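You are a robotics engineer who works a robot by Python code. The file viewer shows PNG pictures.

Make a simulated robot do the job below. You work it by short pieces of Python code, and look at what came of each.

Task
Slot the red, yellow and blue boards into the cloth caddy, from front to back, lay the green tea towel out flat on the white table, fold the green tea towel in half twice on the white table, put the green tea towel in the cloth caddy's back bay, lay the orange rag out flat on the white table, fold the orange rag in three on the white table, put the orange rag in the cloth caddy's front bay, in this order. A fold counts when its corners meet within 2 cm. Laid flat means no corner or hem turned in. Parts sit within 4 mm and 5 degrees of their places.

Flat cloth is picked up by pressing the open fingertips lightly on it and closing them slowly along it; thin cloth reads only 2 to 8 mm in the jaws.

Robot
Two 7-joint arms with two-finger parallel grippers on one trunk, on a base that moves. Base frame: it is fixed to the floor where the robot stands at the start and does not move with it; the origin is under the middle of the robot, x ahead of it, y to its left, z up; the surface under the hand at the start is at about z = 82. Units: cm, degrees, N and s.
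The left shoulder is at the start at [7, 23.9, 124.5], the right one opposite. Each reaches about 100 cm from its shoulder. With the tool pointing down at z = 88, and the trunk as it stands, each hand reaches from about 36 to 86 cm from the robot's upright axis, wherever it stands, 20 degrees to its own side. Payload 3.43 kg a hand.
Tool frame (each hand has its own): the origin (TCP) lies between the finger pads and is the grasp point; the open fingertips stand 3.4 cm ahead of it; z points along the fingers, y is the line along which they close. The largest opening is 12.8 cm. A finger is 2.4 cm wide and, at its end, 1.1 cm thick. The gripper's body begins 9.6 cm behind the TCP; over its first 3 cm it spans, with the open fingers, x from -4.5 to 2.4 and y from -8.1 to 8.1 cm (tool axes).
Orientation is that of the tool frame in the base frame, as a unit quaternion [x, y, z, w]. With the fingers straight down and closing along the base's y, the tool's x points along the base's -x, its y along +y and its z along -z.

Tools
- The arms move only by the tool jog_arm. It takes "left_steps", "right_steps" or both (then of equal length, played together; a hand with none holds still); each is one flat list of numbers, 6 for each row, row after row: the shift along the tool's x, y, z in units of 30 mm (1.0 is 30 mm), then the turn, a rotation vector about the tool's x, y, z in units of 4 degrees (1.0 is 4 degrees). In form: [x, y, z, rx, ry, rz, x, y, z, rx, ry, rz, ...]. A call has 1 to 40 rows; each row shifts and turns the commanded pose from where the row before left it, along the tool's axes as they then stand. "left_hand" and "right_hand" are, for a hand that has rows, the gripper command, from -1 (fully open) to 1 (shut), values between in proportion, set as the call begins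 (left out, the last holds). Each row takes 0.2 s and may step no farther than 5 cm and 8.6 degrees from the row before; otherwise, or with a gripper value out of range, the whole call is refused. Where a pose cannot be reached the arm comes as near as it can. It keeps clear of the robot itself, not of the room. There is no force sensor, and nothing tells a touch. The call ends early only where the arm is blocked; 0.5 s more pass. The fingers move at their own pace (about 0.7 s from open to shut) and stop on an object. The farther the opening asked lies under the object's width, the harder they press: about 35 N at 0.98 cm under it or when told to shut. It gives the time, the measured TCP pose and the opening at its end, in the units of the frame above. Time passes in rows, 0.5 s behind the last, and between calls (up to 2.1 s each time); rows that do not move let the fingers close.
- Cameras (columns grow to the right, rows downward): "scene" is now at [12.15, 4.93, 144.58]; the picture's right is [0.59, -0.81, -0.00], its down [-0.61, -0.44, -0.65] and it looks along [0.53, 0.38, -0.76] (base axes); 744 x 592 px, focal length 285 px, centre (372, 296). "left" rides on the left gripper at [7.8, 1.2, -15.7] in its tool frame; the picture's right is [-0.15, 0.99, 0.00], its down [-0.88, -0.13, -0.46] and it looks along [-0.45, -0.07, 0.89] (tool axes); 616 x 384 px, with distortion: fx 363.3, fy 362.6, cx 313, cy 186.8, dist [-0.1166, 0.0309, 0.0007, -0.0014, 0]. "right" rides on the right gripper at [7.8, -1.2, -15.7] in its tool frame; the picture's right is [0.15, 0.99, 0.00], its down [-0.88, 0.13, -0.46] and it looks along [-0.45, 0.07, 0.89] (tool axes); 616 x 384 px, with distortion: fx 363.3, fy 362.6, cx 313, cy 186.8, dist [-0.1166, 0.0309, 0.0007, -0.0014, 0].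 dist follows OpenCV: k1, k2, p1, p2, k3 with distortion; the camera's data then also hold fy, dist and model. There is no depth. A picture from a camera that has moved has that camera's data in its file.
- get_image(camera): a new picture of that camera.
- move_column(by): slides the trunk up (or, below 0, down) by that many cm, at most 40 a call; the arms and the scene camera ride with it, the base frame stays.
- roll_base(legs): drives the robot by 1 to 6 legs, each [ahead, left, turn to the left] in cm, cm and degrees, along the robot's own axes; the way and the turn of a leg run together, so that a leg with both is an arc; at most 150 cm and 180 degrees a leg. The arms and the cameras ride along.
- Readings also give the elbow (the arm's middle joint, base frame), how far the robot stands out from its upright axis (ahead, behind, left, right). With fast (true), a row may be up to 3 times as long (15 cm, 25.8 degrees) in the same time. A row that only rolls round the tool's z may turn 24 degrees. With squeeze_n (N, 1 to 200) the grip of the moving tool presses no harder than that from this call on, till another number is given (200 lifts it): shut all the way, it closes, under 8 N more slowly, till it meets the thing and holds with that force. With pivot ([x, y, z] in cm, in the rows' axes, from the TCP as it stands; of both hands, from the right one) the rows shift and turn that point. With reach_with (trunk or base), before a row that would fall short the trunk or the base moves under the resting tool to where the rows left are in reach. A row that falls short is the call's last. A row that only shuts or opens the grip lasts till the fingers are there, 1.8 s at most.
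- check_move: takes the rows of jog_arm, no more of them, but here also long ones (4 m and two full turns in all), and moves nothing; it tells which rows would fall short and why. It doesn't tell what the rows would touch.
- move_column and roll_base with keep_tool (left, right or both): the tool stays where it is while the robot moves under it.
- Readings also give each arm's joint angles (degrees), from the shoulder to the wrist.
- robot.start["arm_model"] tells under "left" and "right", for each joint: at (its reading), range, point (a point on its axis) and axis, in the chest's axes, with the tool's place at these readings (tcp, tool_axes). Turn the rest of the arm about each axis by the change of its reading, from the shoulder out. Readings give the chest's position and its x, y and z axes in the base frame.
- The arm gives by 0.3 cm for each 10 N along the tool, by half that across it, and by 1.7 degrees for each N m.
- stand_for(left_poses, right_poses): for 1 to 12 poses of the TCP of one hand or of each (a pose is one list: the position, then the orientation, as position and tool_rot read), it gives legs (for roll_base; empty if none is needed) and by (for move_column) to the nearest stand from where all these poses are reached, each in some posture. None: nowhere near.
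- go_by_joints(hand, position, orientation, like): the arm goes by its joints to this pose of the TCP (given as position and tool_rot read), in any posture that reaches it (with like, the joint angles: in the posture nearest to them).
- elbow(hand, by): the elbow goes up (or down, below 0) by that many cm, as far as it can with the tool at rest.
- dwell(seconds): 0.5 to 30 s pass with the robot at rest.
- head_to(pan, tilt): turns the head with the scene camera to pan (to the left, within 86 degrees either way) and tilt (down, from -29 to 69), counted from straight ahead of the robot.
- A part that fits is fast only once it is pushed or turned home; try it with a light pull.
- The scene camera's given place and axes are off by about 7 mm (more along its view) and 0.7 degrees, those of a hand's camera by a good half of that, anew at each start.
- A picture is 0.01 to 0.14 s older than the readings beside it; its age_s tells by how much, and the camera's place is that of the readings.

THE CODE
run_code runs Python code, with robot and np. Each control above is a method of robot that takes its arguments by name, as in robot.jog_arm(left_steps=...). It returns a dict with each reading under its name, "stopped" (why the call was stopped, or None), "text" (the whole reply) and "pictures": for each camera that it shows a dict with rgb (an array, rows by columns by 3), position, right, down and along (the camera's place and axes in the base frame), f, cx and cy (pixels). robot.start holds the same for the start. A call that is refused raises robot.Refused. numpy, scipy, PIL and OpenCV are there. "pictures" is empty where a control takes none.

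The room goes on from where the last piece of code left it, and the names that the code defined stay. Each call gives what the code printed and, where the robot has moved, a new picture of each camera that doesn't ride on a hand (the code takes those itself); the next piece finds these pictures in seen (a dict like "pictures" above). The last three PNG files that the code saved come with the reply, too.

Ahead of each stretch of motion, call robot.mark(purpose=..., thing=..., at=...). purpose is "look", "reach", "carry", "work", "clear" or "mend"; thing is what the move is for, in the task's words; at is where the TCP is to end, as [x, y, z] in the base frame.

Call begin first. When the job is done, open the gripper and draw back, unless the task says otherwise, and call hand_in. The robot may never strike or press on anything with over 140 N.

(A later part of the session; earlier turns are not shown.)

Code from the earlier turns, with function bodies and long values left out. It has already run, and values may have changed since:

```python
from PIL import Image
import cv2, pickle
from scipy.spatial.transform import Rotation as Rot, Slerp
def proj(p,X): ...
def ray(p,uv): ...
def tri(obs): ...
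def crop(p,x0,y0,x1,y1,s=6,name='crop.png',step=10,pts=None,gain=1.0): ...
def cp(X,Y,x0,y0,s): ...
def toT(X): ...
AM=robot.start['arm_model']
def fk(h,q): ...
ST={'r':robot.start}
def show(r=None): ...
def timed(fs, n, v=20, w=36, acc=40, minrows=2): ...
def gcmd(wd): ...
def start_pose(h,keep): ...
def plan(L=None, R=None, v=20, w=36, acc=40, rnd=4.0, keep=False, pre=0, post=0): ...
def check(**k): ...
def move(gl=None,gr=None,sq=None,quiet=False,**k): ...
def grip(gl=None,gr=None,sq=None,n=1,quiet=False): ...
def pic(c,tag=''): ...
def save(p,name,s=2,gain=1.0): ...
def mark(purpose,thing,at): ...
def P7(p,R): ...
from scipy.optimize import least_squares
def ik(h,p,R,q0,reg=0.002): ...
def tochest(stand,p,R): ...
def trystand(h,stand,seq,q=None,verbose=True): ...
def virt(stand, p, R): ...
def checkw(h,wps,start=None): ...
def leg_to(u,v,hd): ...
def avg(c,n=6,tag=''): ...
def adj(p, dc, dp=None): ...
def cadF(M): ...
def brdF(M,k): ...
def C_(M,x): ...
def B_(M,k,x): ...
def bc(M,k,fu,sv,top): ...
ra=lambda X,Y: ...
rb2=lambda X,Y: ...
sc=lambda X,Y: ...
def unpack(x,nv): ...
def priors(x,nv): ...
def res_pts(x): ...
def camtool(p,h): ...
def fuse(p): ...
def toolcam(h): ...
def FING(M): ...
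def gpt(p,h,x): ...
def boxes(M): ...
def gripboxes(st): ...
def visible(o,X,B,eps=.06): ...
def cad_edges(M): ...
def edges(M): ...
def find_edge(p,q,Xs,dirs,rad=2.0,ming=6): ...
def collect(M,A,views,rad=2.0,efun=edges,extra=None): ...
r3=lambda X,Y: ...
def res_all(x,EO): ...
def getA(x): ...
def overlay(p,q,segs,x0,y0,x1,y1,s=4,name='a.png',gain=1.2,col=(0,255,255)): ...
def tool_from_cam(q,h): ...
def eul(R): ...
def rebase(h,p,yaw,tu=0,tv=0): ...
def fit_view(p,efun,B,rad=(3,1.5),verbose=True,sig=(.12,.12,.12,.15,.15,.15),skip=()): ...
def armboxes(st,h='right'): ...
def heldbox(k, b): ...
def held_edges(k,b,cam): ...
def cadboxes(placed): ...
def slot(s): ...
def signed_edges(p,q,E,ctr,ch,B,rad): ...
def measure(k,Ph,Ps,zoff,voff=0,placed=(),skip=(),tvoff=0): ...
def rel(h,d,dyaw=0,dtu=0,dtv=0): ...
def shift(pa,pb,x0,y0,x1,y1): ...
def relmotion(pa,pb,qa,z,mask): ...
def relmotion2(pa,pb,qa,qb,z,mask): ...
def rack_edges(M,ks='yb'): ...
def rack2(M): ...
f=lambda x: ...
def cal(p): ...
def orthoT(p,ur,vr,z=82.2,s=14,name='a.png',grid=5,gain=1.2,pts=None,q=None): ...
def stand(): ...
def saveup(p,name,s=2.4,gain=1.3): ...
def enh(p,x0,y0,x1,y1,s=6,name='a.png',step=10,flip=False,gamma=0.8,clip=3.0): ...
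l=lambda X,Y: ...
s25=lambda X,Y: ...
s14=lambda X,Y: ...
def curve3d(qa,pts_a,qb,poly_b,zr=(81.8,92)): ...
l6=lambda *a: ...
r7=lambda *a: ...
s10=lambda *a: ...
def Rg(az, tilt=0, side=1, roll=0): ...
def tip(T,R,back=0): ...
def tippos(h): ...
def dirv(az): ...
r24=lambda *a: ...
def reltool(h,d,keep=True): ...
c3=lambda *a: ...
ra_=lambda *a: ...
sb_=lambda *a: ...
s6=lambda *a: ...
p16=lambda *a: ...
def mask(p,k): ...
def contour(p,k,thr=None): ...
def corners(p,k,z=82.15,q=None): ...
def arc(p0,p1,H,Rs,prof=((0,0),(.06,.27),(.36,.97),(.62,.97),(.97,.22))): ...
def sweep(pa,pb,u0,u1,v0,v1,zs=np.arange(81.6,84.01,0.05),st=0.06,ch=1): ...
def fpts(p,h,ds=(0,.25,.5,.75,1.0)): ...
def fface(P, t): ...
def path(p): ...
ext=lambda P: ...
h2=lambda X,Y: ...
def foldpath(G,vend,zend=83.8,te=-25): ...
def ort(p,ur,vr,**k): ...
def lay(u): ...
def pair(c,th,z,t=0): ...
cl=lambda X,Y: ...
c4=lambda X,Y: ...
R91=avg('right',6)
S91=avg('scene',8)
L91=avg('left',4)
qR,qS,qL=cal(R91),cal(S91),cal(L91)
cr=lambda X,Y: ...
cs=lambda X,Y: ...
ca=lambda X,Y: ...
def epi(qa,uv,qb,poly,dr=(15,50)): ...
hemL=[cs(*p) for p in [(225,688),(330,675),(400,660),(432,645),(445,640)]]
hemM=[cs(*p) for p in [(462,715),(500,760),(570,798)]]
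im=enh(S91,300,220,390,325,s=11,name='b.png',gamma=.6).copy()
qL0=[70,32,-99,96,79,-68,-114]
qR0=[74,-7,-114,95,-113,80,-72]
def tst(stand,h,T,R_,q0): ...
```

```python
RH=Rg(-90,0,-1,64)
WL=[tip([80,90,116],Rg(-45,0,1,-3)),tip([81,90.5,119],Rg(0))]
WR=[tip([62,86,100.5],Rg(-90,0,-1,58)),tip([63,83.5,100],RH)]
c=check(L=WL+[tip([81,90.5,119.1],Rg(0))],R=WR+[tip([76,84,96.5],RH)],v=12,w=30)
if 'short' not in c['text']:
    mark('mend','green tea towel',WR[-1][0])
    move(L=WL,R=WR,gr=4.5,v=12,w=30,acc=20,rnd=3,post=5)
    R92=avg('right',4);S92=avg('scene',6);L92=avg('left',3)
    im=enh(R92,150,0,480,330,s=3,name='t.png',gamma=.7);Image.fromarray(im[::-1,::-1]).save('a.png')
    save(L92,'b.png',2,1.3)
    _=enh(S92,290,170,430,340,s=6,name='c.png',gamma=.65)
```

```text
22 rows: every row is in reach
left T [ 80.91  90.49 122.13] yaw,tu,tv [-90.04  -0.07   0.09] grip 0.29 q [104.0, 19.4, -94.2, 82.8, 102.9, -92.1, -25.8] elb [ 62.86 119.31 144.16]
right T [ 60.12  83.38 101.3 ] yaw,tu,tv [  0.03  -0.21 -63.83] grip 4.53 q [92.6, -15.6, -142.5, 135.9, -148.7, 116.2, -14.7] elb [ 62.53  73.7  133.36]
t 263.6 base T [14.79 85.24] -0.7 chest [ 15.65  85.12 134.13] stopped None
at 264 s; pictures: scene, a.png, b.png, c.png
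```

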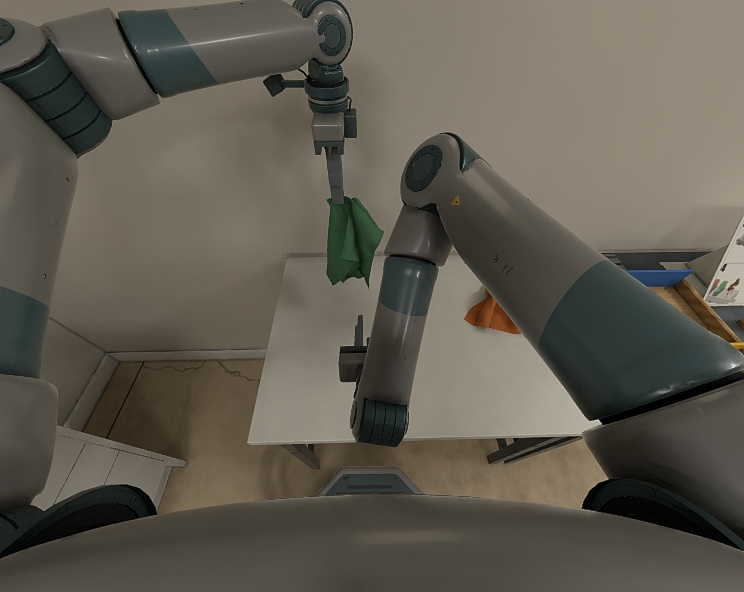

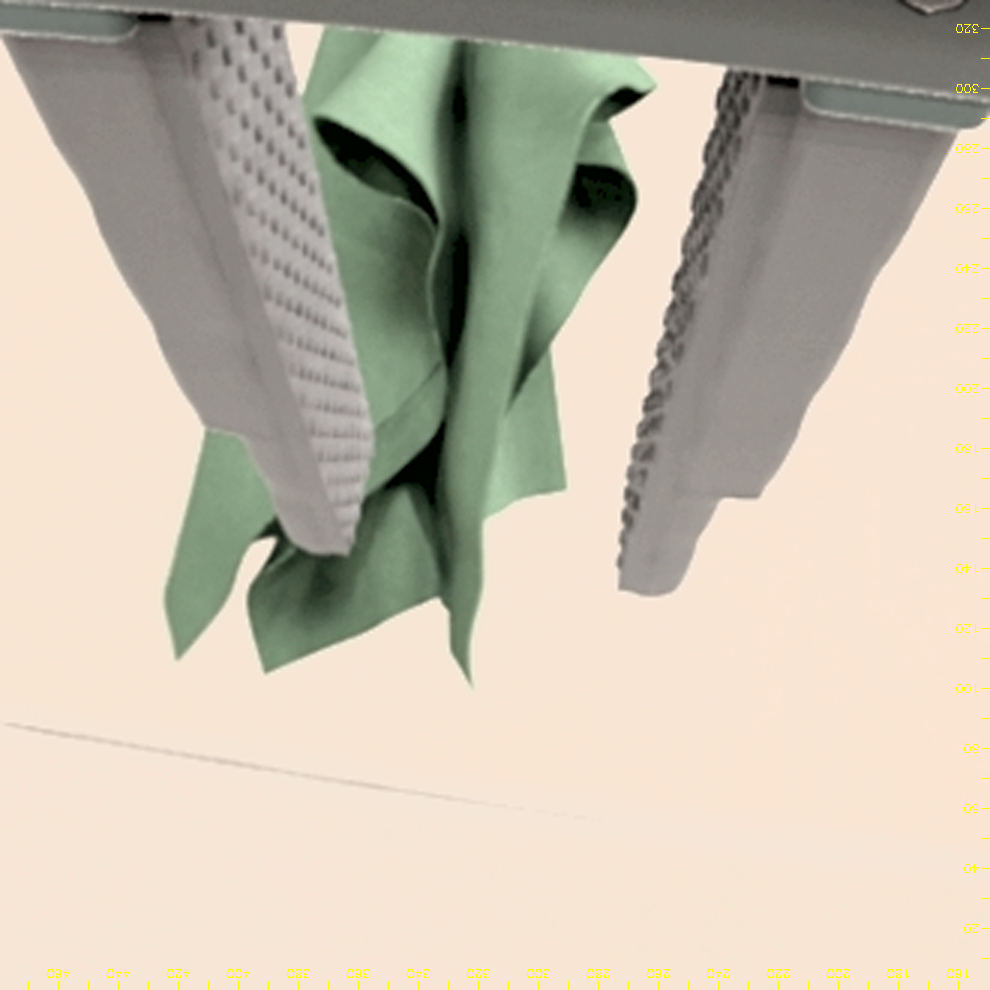

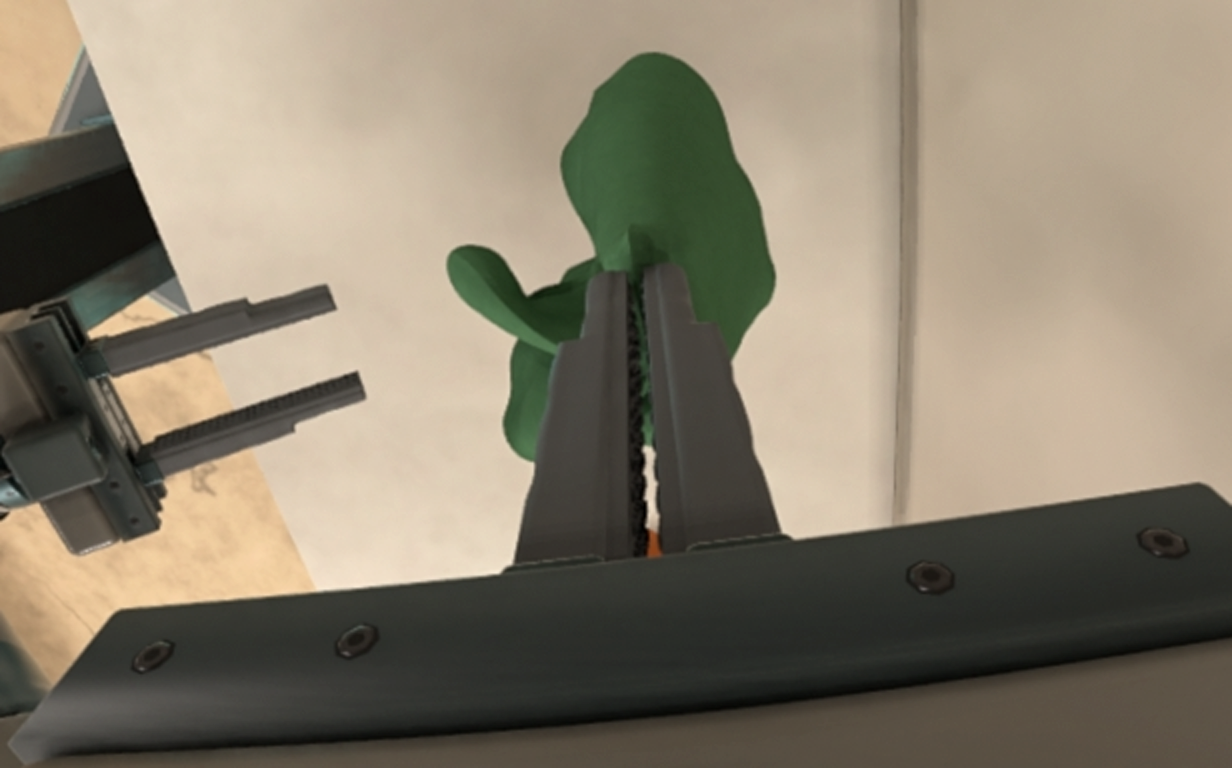

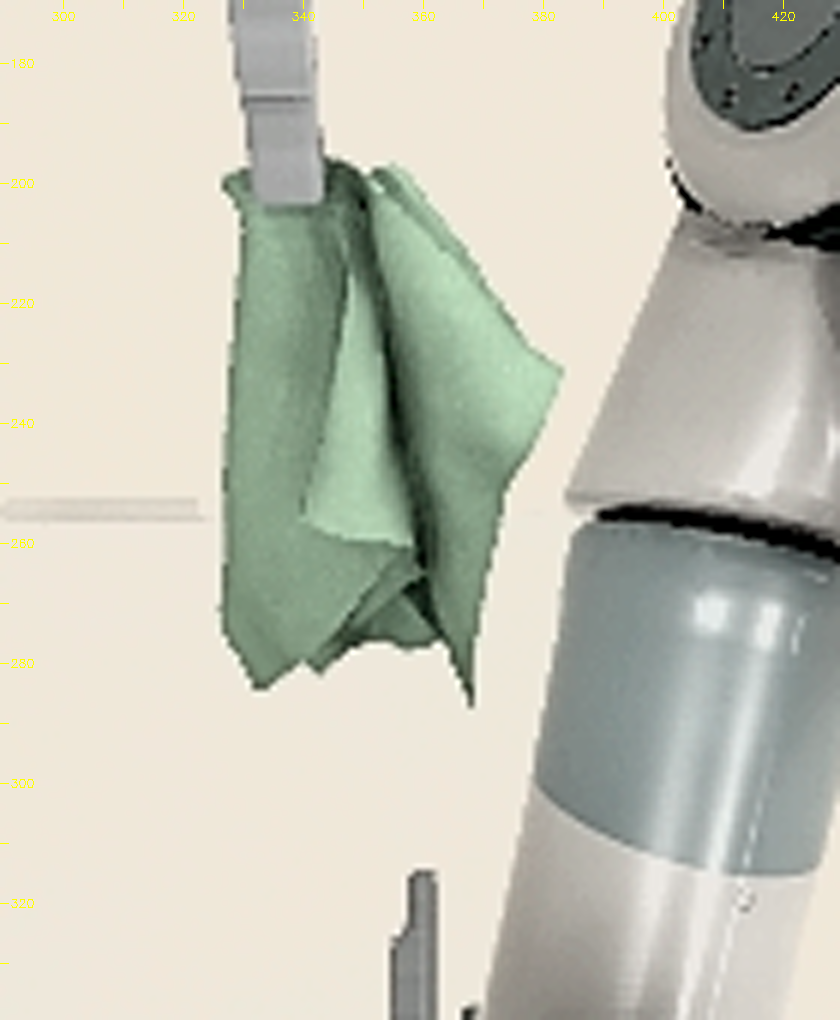

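```python
R93=avg('right',4);S93=avg('scene',6)
qR,qS=cal(R93),cal(S93)
im=enh(R93,270,80,400,220,s=7,name='t.png',gamma=.6);Image.fromarray(im[::-1,::-1]).save('a.png')
_=enh(S93,320,225,390,295,s=14,name='c.png',gamma=.65)
ca=lambda X,Y:cp(989-X,989-Y,150,0,3);cs=lambda X,Y:cp(X,Y,290,170,6)
for nm,o in dict(c1=[(qR,ca(473,688)),(qS,cs(472,708))],c4=[(qR,ca(265,672)),(qS,cs(320,672))],c3=[(qR,ca(178,660)),(qS,cs(260,690))]).items():
    X,e=tri(o);print(nm,toT(X),e)
hem=[cs(*p) for p in [(472,708),(475,650),(485,580),(505,490),(562,372)]]
for p in [(472,650),(483,580),(483,520),(500,440),(535,300)]: print(p,epi(qR,ca(*p),qS,hem))
hem2=[cs(*p) for p in [(472,708),(450,655),(440,640),(410,648),(365,640)]]
for p in [(450,648),(448,610),(438,597)]: print(p,epi(qR,ca(*p),qS,hem2))
print(tippos('right'),toT(qR['position']))
```

```text
c1 [77.23 84.04 93.6 ] [0.0, 0.0]
c4 [80.56 91.28 92.34] [0.1, 0.1]
c3 [79.33 94.02 92.57] [0.08, 0.08]
(472, 650) [76.1  84.15 94.98  0.34]
(483, 580) [75.08 84.05 97.22  0.06]
(483, 520) [72.84 84.13 99.08  0.05]
(500, 440) [ 73.56  84.01 101.26   0.01]
(535, 300) [ 74.18  83.59 105.28   0.03]
(450, 648) [80.22 85.13 94.17  0.01]
(448, 610) [79.38 85.3  95.56  0.03]
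(438, 597) [79.25 85.67 95.95  0.05]
[63.13 83.37 99.82] [ 43.84  82.29 101.01]
at 264 s; pictures: t.png, a.png, c.png
```

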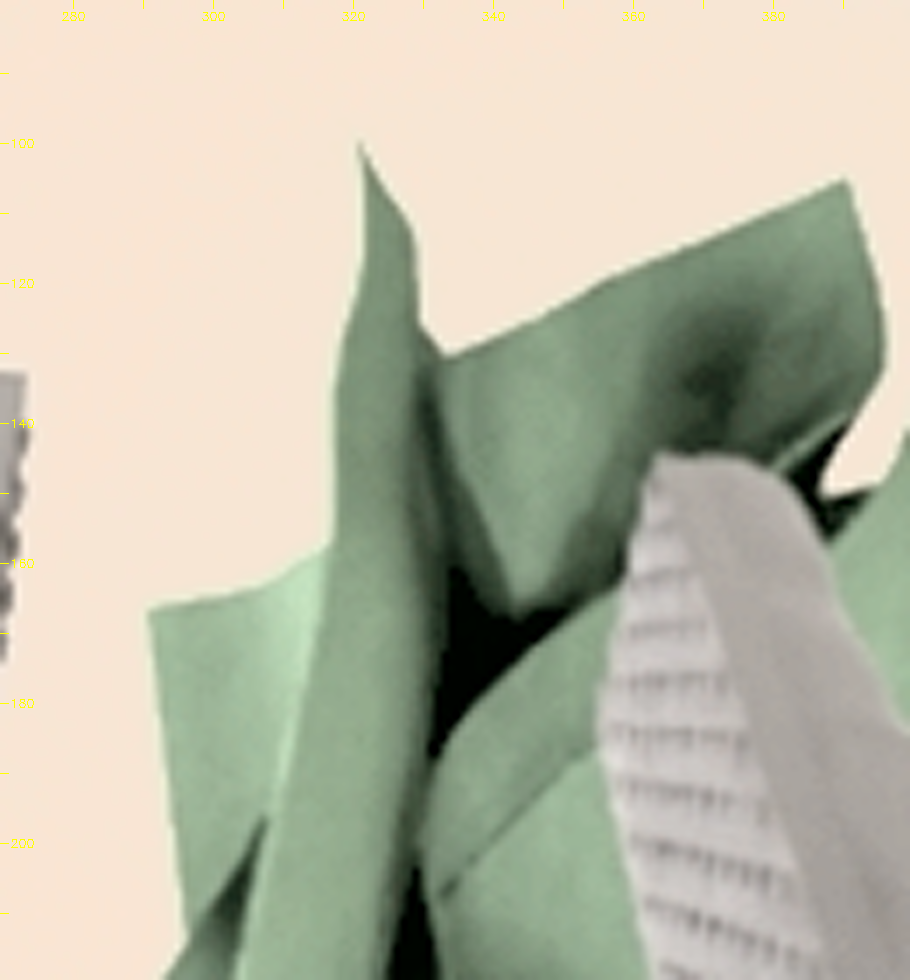

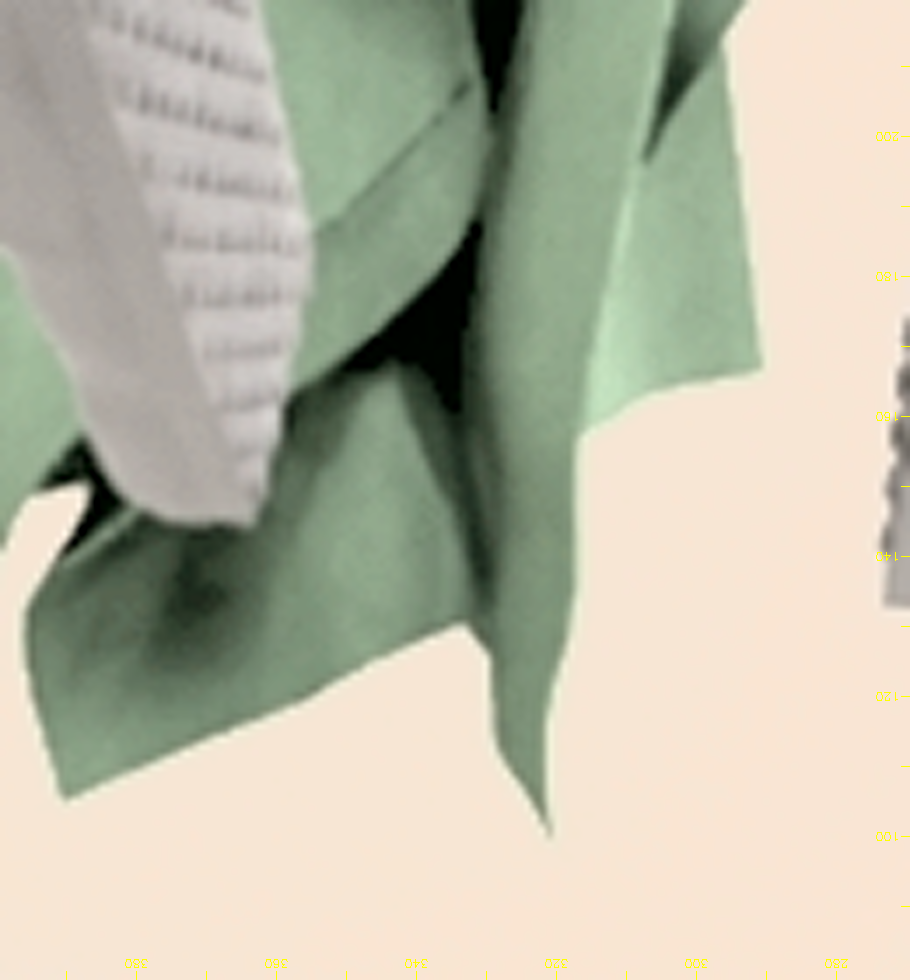

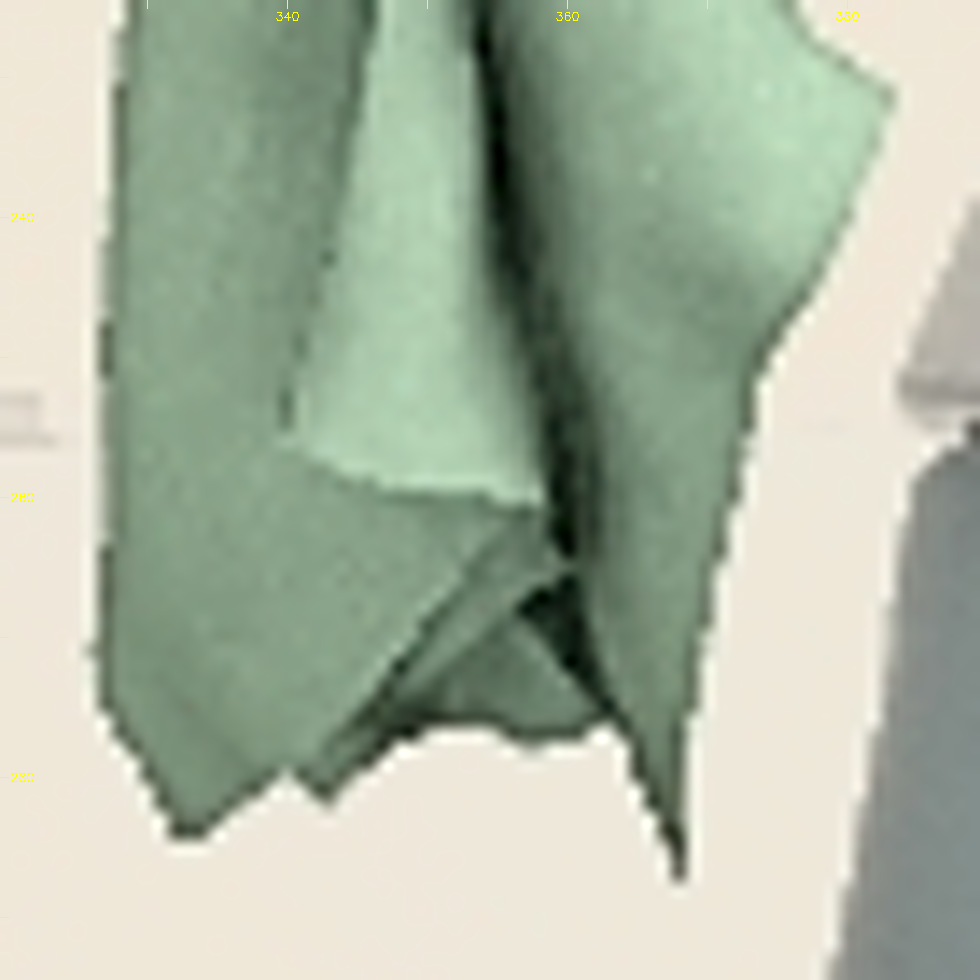

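```python
show()
S=avg('scene',3); R=avg('right',3); L=avg('left',3)
save(S,'s.png',1.5,1.0); save(R,'r.png',2,1.0); save(L,'l.png',1.5,1.0)
import inspect
```

```text
left T [ 80.91  90.49 122.13] yaw,tu,tv [-90.04  -0.07   0.09] grip 0.29 q [104.0, 19.4, -94.2, 82.8, 102.9, -92.1, -25.8] elb [ 62.86 119.31 144.16]
right T [ 60.12  83.38 101.3 ] yaw,tu,tv [  0.03  -0.21 -63.83] grip 4.53 q [92.6, -15.6, -142.5, 135.9, -148.7, 116.2, -14.7] elb [ 62.53  73.7  133.36]
t 263.6 base T [14.79 85.24] -0.7 chest [ 15.65  85.12 134.13] stopped None
at 264 s; pictures: s.png, r.png, l.png
```

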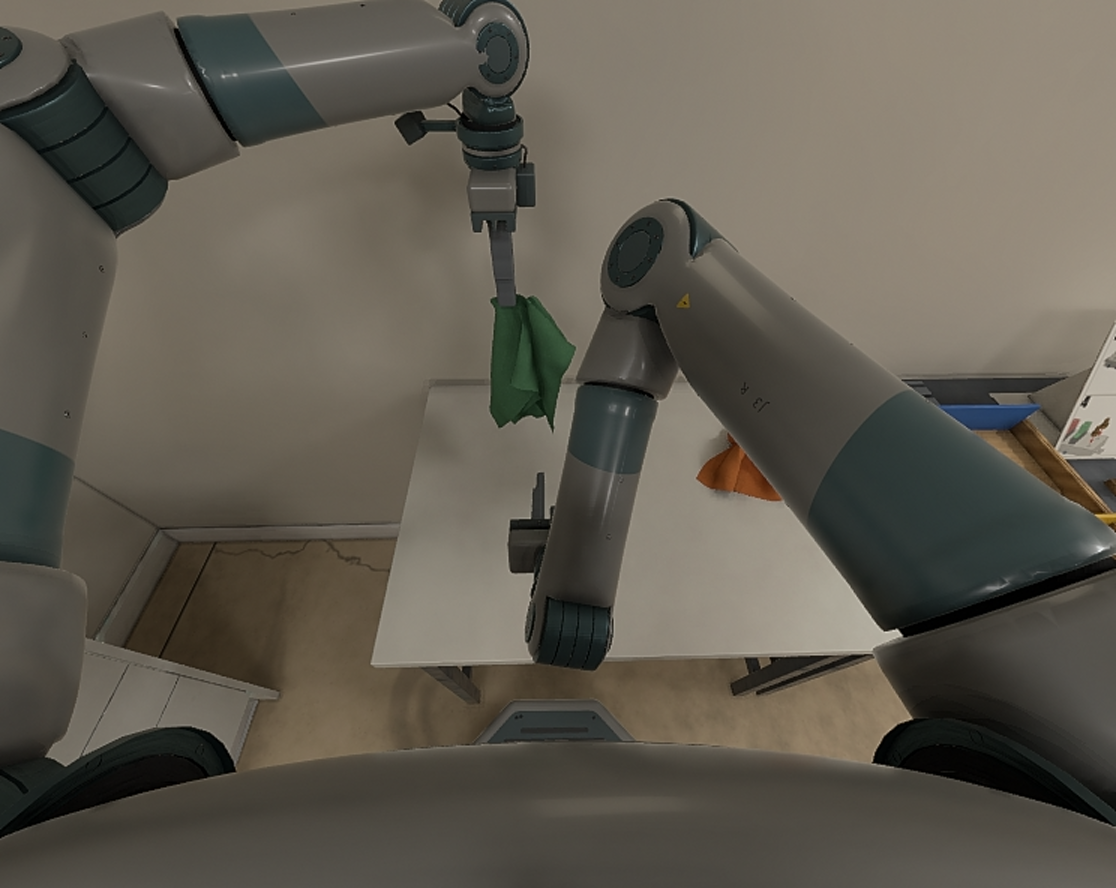

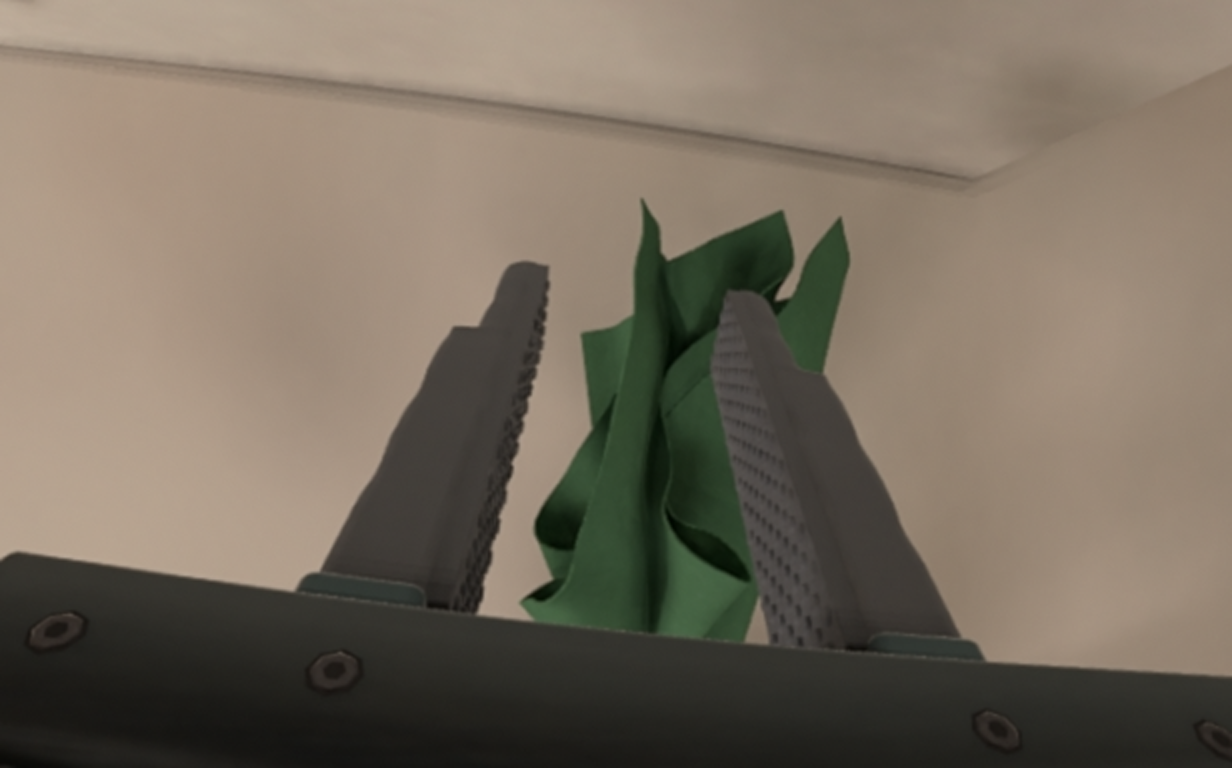

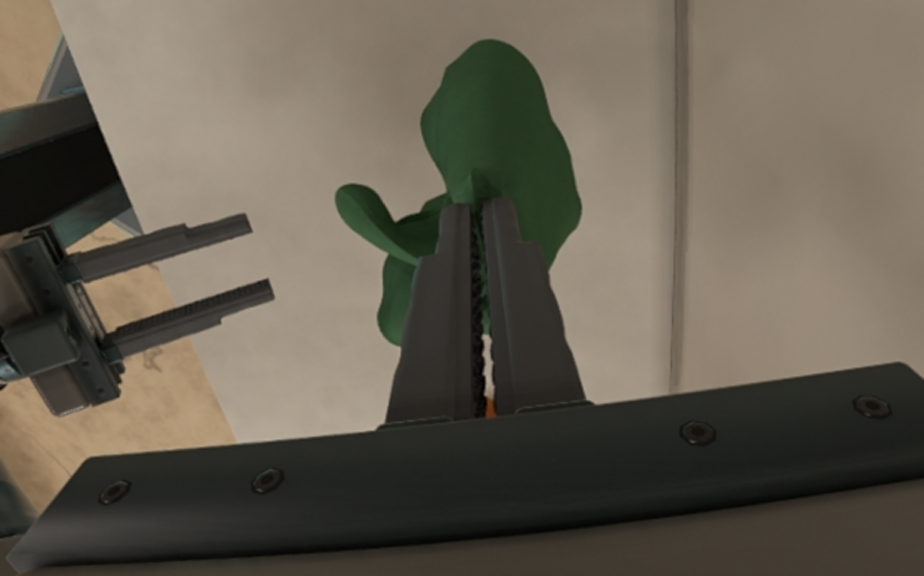

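```python
for h in ('left','right'): print(h,AM[h]['range'],AM[h]['at'])
rng=np.random.default_rng(0)
def sols(st,h,T,R_,n=25):
    out=[]
    rg=np.array(AM[h]['range'],float)
    for i in range(n):
        q0=rng.uniform(rg[:,0],rg[:,1])
        p,Rr=tip(T,R_); pc,Rc=tochest(st,p,Rr); q,e=ik(h,pc,Rc,q0,reg=0.0003)
        if e<0.3: out.append(q.round(0).astype(int).tolist())
    return out
st=(7,89,0,140)
for R_,nm in ((Rg(0,0,-1),'cam out'),(Rg(0,0,1),'cam in')):
    print(nm)
    for s in sols(st,'right',(60,68,114),R_,14): print('  ',s)
```

```text
left [[-66.0, 170.0], [-23.0, 147.0], [-147.0, 147.0], [2.0, 144.0], [-164.0, 164.0], [-115.0, 115.0], [-172.0, 172.0]] [-6.23, 102.78, 15.78, 127.02, 105.67, -89.63, 39.49]
right [[-66.0, 170.0], [-23.0, 147.0], [-147.0, 147.0], [2.0, 144.0], [-164.0, 164.0], [-115.0, 115.0], [-172.0, 172.0]] [101.83, 60.44, -76.92, 113.39, -74.77, 108.74, -123.77]
cam out
   [129, 28, -145, 117, -67, 49, 152]
   [-64, 141, 56, 117, -78, 66, 159]
   [67, 40, -57, 117, -99, 113, 160]
   [-58, 145, 46, 117, -74, 59, 157]
   [106, 43, -110, 117, -83, 77, 161]
   [-58, 145, 47, 117, -75, 59, 157]
cam in
   [120, 36, -131, 116, 104, -61, 158]
   [72, 42, -64, 117, -96, 108, -19]
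   [67, 40, -57, 117, 81, -113, 160]
   [125, 33, -137, 117, -72, 55, -24]
   [-62, 142, 53, 117, -78, 65, -21]
   [67, 40, -57, 117, -99, 113, -20]
at 264 s; pictures: none, as the robot has not moved
```

```python
RH2=Rg(-90,0,-1,82)
print(toT(RH2[:,2]).round(2),toT(RH2[:,0]).round(2))
W=[tip((71.5,84.1,96.3),RH2)]
c=check(R=W+[tip((78.5,84.2,95.3),RH2)],v=14)
if 'short' not in c['text']:
    mark('reach','corner of the green tea towel',(75.2,84.2,95.8))
    move(R=W,gr=3.4,v=14)
    R0=R; R=avg('right',3); S=avg('scene',3); L=avg('left',3)
    save(R,'r.png',2,1.3); crop(S,300,180,420,330,s=6,name='s.png',gain=1.5); save(L,'l.png',1.5,1.2)
```

```text
[ 0.99  0.   -0.14] [-0.14  0.   -0.99]
8 rows: right hand would fall short: row 2, 3, 4 (row 2: joint 3, 6 at its end (1 is at the shoulder); short by 0.4 cm and 1.0 degrees; another posture of the arm reaches the last pose; with reach_with the robot looks for a place from which the rows are in reach)
at 264 s; pictures: scene
```

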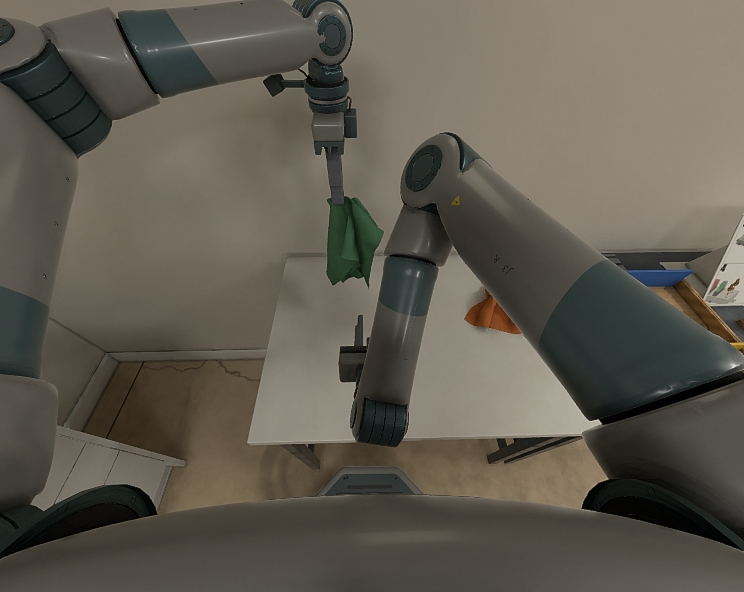

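```python
ok=None
for r1,r2 in ((75,84),(73,82),(71,80),(69,76)):
    W=[tip((71.5,84.1,96.6),Rg(-90,0,-1,r1))]
    c=check(R=W+[tip((78.5,84.2,95.3),Rg(-90,0,-1,r2))],v=14)
    if 'short' not in c['text']: ok=(r1,r2); break
print(ok)
if ok:
    mark('reach','corner of the green tea towel',(75.2,84.2,95.8))
    move(R=W,gr=3.4,v=14)
    R0=R; R=avg('right',3); S=avg('scene',3); L=avg('left',3)
    save(R,'r.png',2,1.3); crop(S,300,180,420,330,s=6,name='s.png',gain=1.5); save(L,'l.png',1.5,1.2)
```

```text
8 rows: right hand would fall short: row 5, 6, 7 (row 5: joint 3, 5, 6 at its end (1 is at the shoulder); short by 2.4 cm and 3.0 degrees; another posture of the arm reaches the last pose; with reach_with the robot looks for a place from which the rows are in reach)
8 rows: right hand would fall short: row 5, 6, 7 (row 5: joint 3, 5 at its end (1 is at the shoulder); short by 1.0 cm and 2.0 degrees; another posture of the arm reaches the last pose; with reach_with the robot looks for a place from which the rows are in reach)
8 rows: right hand would fall short: row 6, 7 (row 6: joint 3, 5 at its end (1 is at the shoulder); short by 2.7 cm and 4.0 degrees; another posture of the arm reaches the last pose; with reach_with the robot looks for a place from which the rows are in reach)
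8 rows: right hand would fall short: row 6, 7 (row 6: joint 3, 5 at its end (1 is at the shoulder); short by 1.0 cm and 1.0 degrees; another posture of the arm reaches the last pose; with reach_with the robot looks for a place from which the rows are in reach)
None
at 264 s; pictures: scene
```

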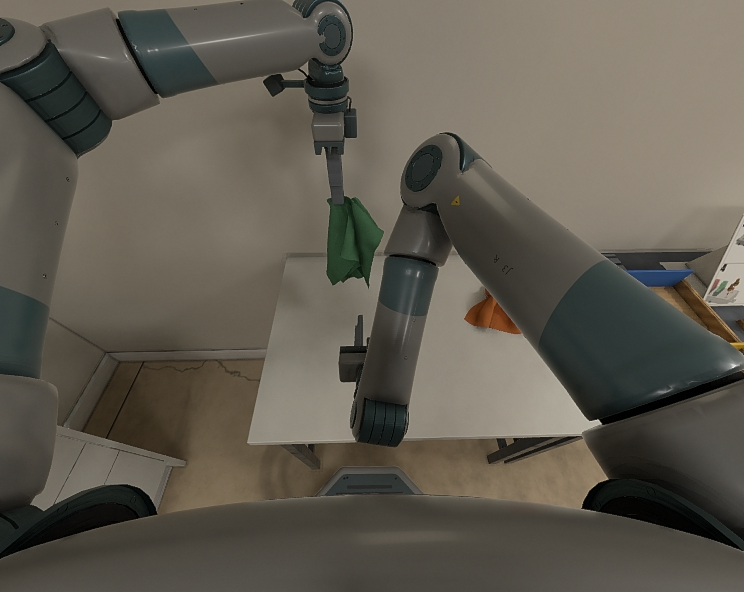

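```python
print([k for k in ST['r'].keys()])
def family(st,h,T,R_,q0,j=2,vals=None):
    p,Rr=tip(T,R_); pc,Rc=tochest(st,p,Rr); q=np.array(q0,float)
    for val in vals:
        def res(x):
            qq=np.insert(x,j,val); a,B,_=fk(h,qq); return np.r_[a-pc,np.degrees(Rot.from_matrix(B.T@Rc).as_rotvec())*.3]
        s=least_squares(res,np.delete(q,j),max_nfev=80); q=np.insert(s.x,j,val)
        print('   ',q.round(0).astype(int).tolist(),round(float(np.linalg.norm(s.fun)),2),np.round(fk(h,q)[2],0) if np.ndim(fk(h,q)[2])==1 else '')
st=stand(); q0=[92.6,-15.6,-142.5,135.9,-148.7,116.2,-14.7]
print('now'); family(st,'right',tippos('right'),RH,q0,2,range(-143,-20,15))
print('goal'); family(st,'right',(78.5,84.2,95.3),Rg(-90,0,-1,84),q0,2,range(-143,-20,15))
```

```text
['stopped', 'text', 't', 'left_position', 'left_tool_rot', 'left_grip_width', 'left_joint angles', 'left_elbow', 'right_position', 'right_tool_rot', 'right_grip_width', 'right_joint angles', 'right_elbow', 'trunk travel left (down, up)', 'robot x, y, heading', 'stands out', 'chest position', 'chest axes', 'head pan, tilt', 'pictures', 'arm_model', "right joints allow a turn about the tool's z of", "left joints allow a turn about the tool's z of"]
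now
    [92, -15, -143, 136, -149, 116, -14] 0.0 
    [76, 1, -128, 136, -170, 126, -45] 0.0 
    [60, 11, -113, 136, -190, 126, -73] 0.0 
    [45, 15, -98, 136, -205, 121, -96] 0.0 
    [29, 15, -83, 136, -215, 111, -113] 0.0 
    [13, 11, -68, 136, -222, 99, -129] 0.0 
    [-2, 2, -53, 136, -226, 84, -144] 0.0 
    [-19, -14, -38, 136, -224, 63, -165] 0.0 
    [-37, -42, -23, 136, -204, 40, -206] 0.0 
goal
    [78, -2, -143, 105, -182, 111, -38] 0.0 
    [68, 8, -128, 105, -199, 108, -56] 0.0 
    [57, 14, -113, 105, -211, 101, -71] 0.0 
    [45, 17, -98, 105, -221, 93, -83] 0.0 
    [34, 17, -83, 105, -228, 83, -93] 0.0 
    [22, 15, -68, 105, -234, 72, -102] 0.0 
    [11, 8, -53, 105, -239, 59, -111] 0.0 
    [1, -1, -38, 105, -242, 43, -123] 0.0 
    [-7, -15, -23, 105, -239, 26, -140] 0.0
at 264 s; pictures: none, as the robot has not moved
```

```python
st=stand(); q0=[92.6,-15.6,-142.5,135.9,-148.7,116.2,-14.7]
for P in ((78.5,84.2,95.3),(74,84.2,99),(74,84.2,104),(78.5,84.2,104),(78.5,84.2,110),(74,76,104)):
  for dy in (-20,0,20):
    print(P,dy,[ (r,)+tuple(tst(st,'right',P,Rg(-90+dy,0,-1,r),q0)[1:]) for r in (64,72,80,88)], tst(st,'right',P,Rg(-90+dy,0,-1,80),q0)[0])
```

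```text
(78.5, 84.2, 95.3) -20 [(64, 0.0), (72, 0.0), (80, 0.0), (88, 1.66)] [83.0, -17.0, -145.0, 96.0, -147.0, 111.0, -24.0]
(78.5, 84.2, 95.3) 0 [(64, 0.0), (72, 0.88), (80, 2.22), (88, 3.64)] [86.0, -9.0, -145.0, 107.0, -162.0, 106.0, -29.0]
(78.5, 84.2, 95.3) 20 [(64, 4.09), (72, 5.61), (80, 7.09), (88, 8.54)] [92.0, -6.0, -145.0, 113.0, -162.0, 95.0, -35.0]
(74, 84.2, 99) -20 [(64, 0.0), (72, 0.0), (80, 0.56), (88, 2.89)] [90.0, -21.0, -145.0, 106.0, -136.0, 113.0, -15.0]
(74, 84.2, 99) 0 [(64, 0.0), (72, 0.0), (80, 1.34), (88, 3.47)] [89.0, -10.0, -145.0, 118.0, -162.0, 113.0, -26.0]
(74, 84.2, 99) 20 [(64, 3.4), (72, 4.79), (80, 6.16), (88, 7.54)] [95.0, -8.0, -145.0, 123.0, -162.0, 104.0, -31.0]
(74, 84.2, 104) -20 [(64, 0.0), (72, 0.0), (80, 0.35), (88, 2.5)] [97.0, -21.0, -142.0, 112.0, -132.0, 113.0, -14.0]
(74, 84.2, 104) 0 [(64, 0.0), (72, 0.0), (80, 0.65), (88, 2.89)] [96.0, -10.0, -145.0, 124.0, -161.0, 113.0, -24.0]
(74, 84.2, 104) 20 [(64, 2.58), (72, 3.87), (80, 5.14), (88, 6.44)] [101.0, -9.0, -145.0, 129.0, -162.0, 104.0, -28.0]
(78.5, 84.2, 104) -20 [(64, 0.0), (72, 0.0), (80, 0.0), (88, 1.06)] [95.0, -16.0, -140.0, 106.0, -140.0, 112.0, -23.0]
(78.5, 84.2, 104) 0 [(64, 0.0), (72, 0.0), (80, 0.45), (88, 1.83)] [96.0, -9.0, -145.0, 118.0, -162.0, 108.0, -27.0]
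(78.5, 84.2, 104) 20 [(64, 2.77), (72, 4.16), (80, 5.5), (88, 6.81)] [103.0, -6.0, -145.0, 123.0, -162.0, 96.0, -31.0]
(78.5, 84.2, 110) -20 [(64, 0.0), (72, 0.0), (80, 0.0), (88, 0.33)] [101.0, -14.0, -135.0, 111.0, -137.0, 113.0, -26.0]
(78.5, 84.2, 110) 0 [(64, 0.0), (72, 0.0), (80, 0.0), (88, 0.63)] [106.0, -10.0, -145.0, 124.0, -157.0, 105.0, -23.0]
(78.5, 84.2, 110) 20 [(64, 1.69), (72, 3.21), (80, 4.44), (88, 5.65)] [111.0, -6.0, -145.0, 128.0, -162.0, 94.0, -29.0]
(74, 76, 104) -20 [(64, 0.0), (72, 0.0), (80, 1.23), (88, 3.51)] [99.0, -12.0, -145.0, 121.0, -137.0, 113.0, -11.0]
(74, 76, 104) 0 [(64, 0.0), (72, 1.14), (80, 2.5), (88, 4.54)] [96.0, -0.0, -145.0, 130.0, -162.0, 113.0, -26.0]
(74, 76, 104) 20 [(64, 4.53), (72, 6.03), (80, 7.39), (88, 8.69)] [101.0, 1.0, -145.0, 134.0, -162.0, 105.0, -32.0]
at 264 s; pictures: none, as the robot has not moved
```

```python
RH2=Rg(-98,0,-1,73)
W=[tip((72.0,85.0,97.2),Rg(-98,0,-1,70))]
c=check(R=W+[tip((78.5,84.2,95.3),RH2)],v=14)
if 'short' not in c['text']:
    mark('reach','corner of the green tea towel',(75.2,84.6,96.3))
    move(R=W,gr=3.6,v=14)
    R0=R; R=avg('right',3); S=avg('scene',3); L=avg('left',3)
    save(R,'r.png',2,1.3); crop(S,300,180,420,330,s=6,name='s.png',gain=1.5); save(L,'l.png',1.5,1.2)
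```

```text
8 rows: every row is in reach
left T [ 80.92  90.5  122.13] yaw,tu,tv [-90.04  -0.07   0.09] grip 0.29 q [104.1, 19.4, -94.2, 82.9, 102.9, -92.1, -25.7] elb [ 62.86 119.31 144.16]
right T [68.79 85.58 98.38] yaw,tu,tv [ -2.88  -7.14 -69.96] grip 3.56 q [91.3, -15.8, -144.1, 117.2, -148.2, 108.9, -18.8] elb [ 62.39  73.78 132.57]
t 266.2 base T [14.79 85.24] -0.7 chest [ 15.67  85.14 134.13] stopped None
at 266 s; pictures: scene, r.png, s.png, l.png
```

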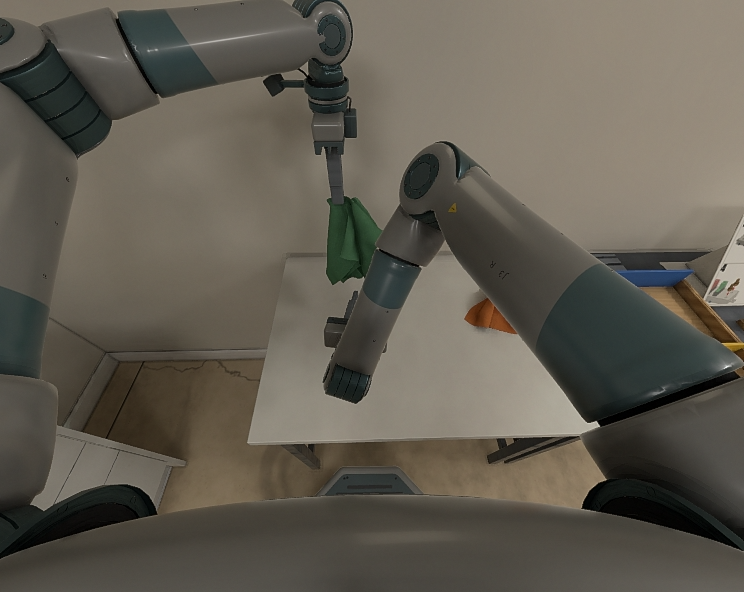

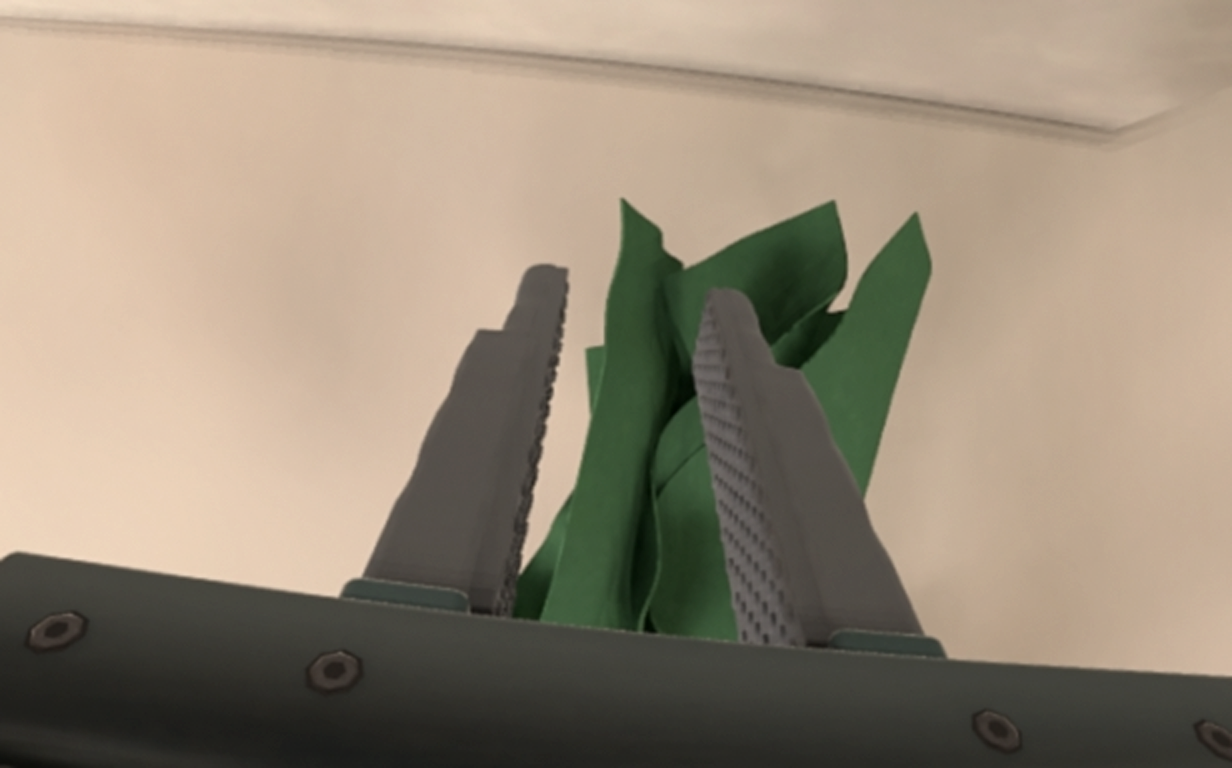

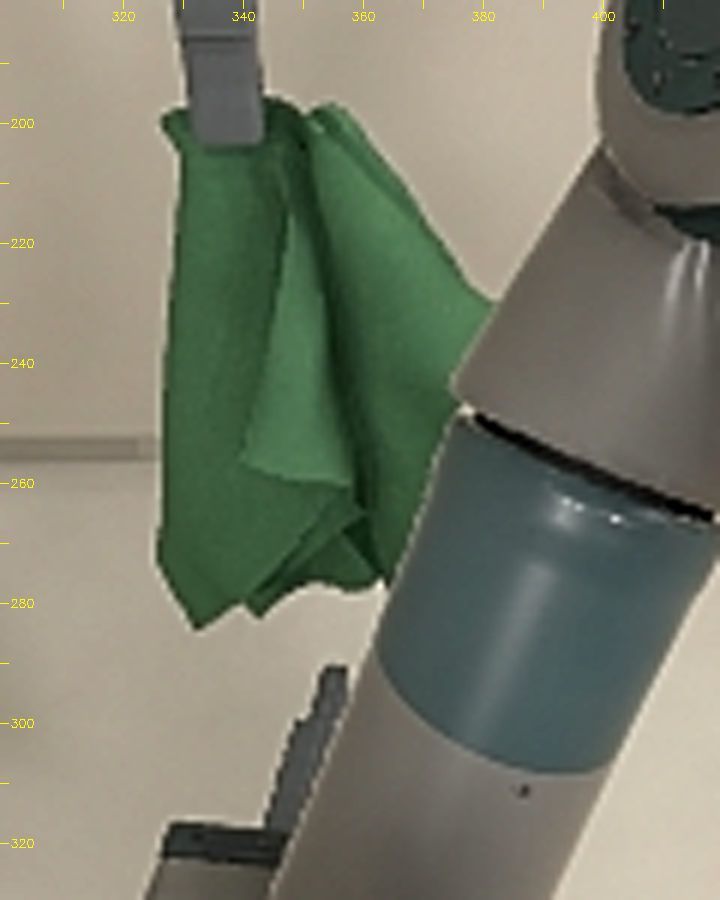

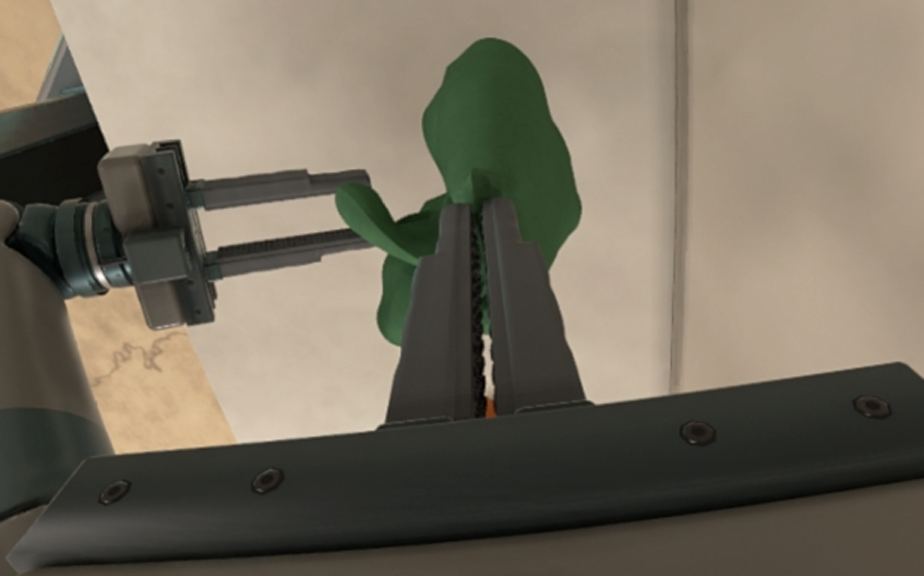

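```python
qa,qb=cal(R0),cal(R)
for nm,a,b in (('c1',(642,198),(622,198)),('shoulder',(660,228),(661,232)),('c3',(783,210),(834,200)),('c4',(841,217),(917,212)),('c2',(582,333),(586,348))):
    print(nm,tri([(qa,h2(*a)),(qb,h2(*b))]))
enh(R,270,85,430,260,s=6,name='r.png',gamma=0.6)
```

```text
c1 (array([61.51, 95.68, 93.65]), [0.03, 0.03])
shoulder (array([64.21, 97.41, 94.36]), [0.06, 0.06])
c3 (array([ 64.2 , 103.8 ,  92.24]), [0.03, 0.03])
c4 (array([ 62.68, 106.41,  92.38]), [0.08, 0.08])
c2 (array([72.29, 95.53, 99.81]), [0.03, 0.03])
at 266 s; pictures: r.png
```

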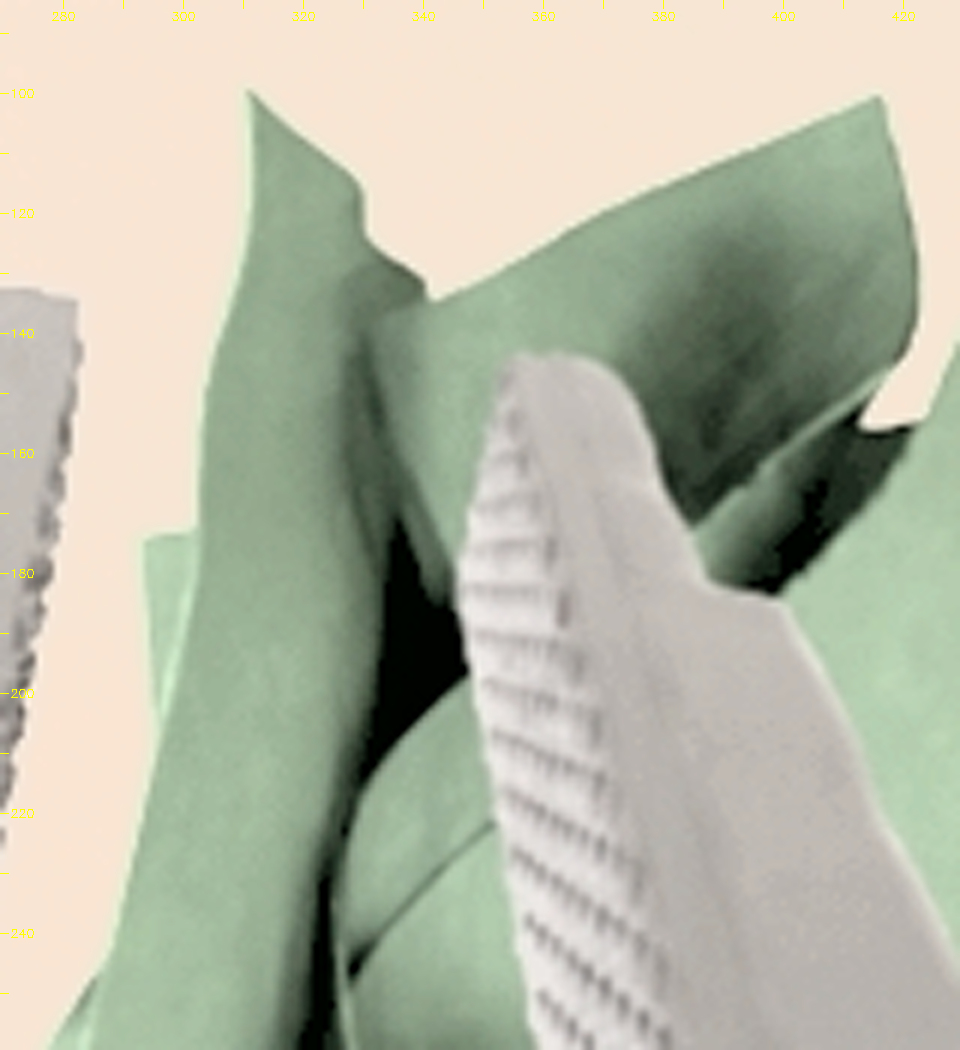

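```python
W=[tip((78.5,84.3,94.85),RH2)]
c=check(R=W,v=10)
if 'short' not in c['text']:
    move(R=W,v=10,quiet=True)
    Rp=avg('right',2)
    grip(gr=0,sq=200)
    R=avg('right',3)
    enh(Rp,240,85,430,260,s=4,name='r0.png',gamma=0.7); enh(R,240,85,430,260,s=4,name='r.png',gamma=0.7)
```

```text
5 rows: every row is in reach
left T [ 80.92  90.49 122.13] yaw,tu,tv [-90.04  -0.07   0.09] grip 0.29 q [104.2, 19.4, -94.2, 82.8, 103.0, -92.2, -25.8] elb [ 63.   119.37 144.01]
right T [75.46 84.59 95.85] yaw,tu,tv [ -2.27  -7.73 -73.01] grip 0.21 q [88.9, -12.3, -146.7, 106.7, -155.0, 102.4, -24.1] elb [ 63.2   70.98 130.53]
t 268.4 base T [14.79 85.24] -0.7 chest [ 15.49  85.06 134.03] stopped None
at 269 s; pictures: scene, r0.png, r.png
```

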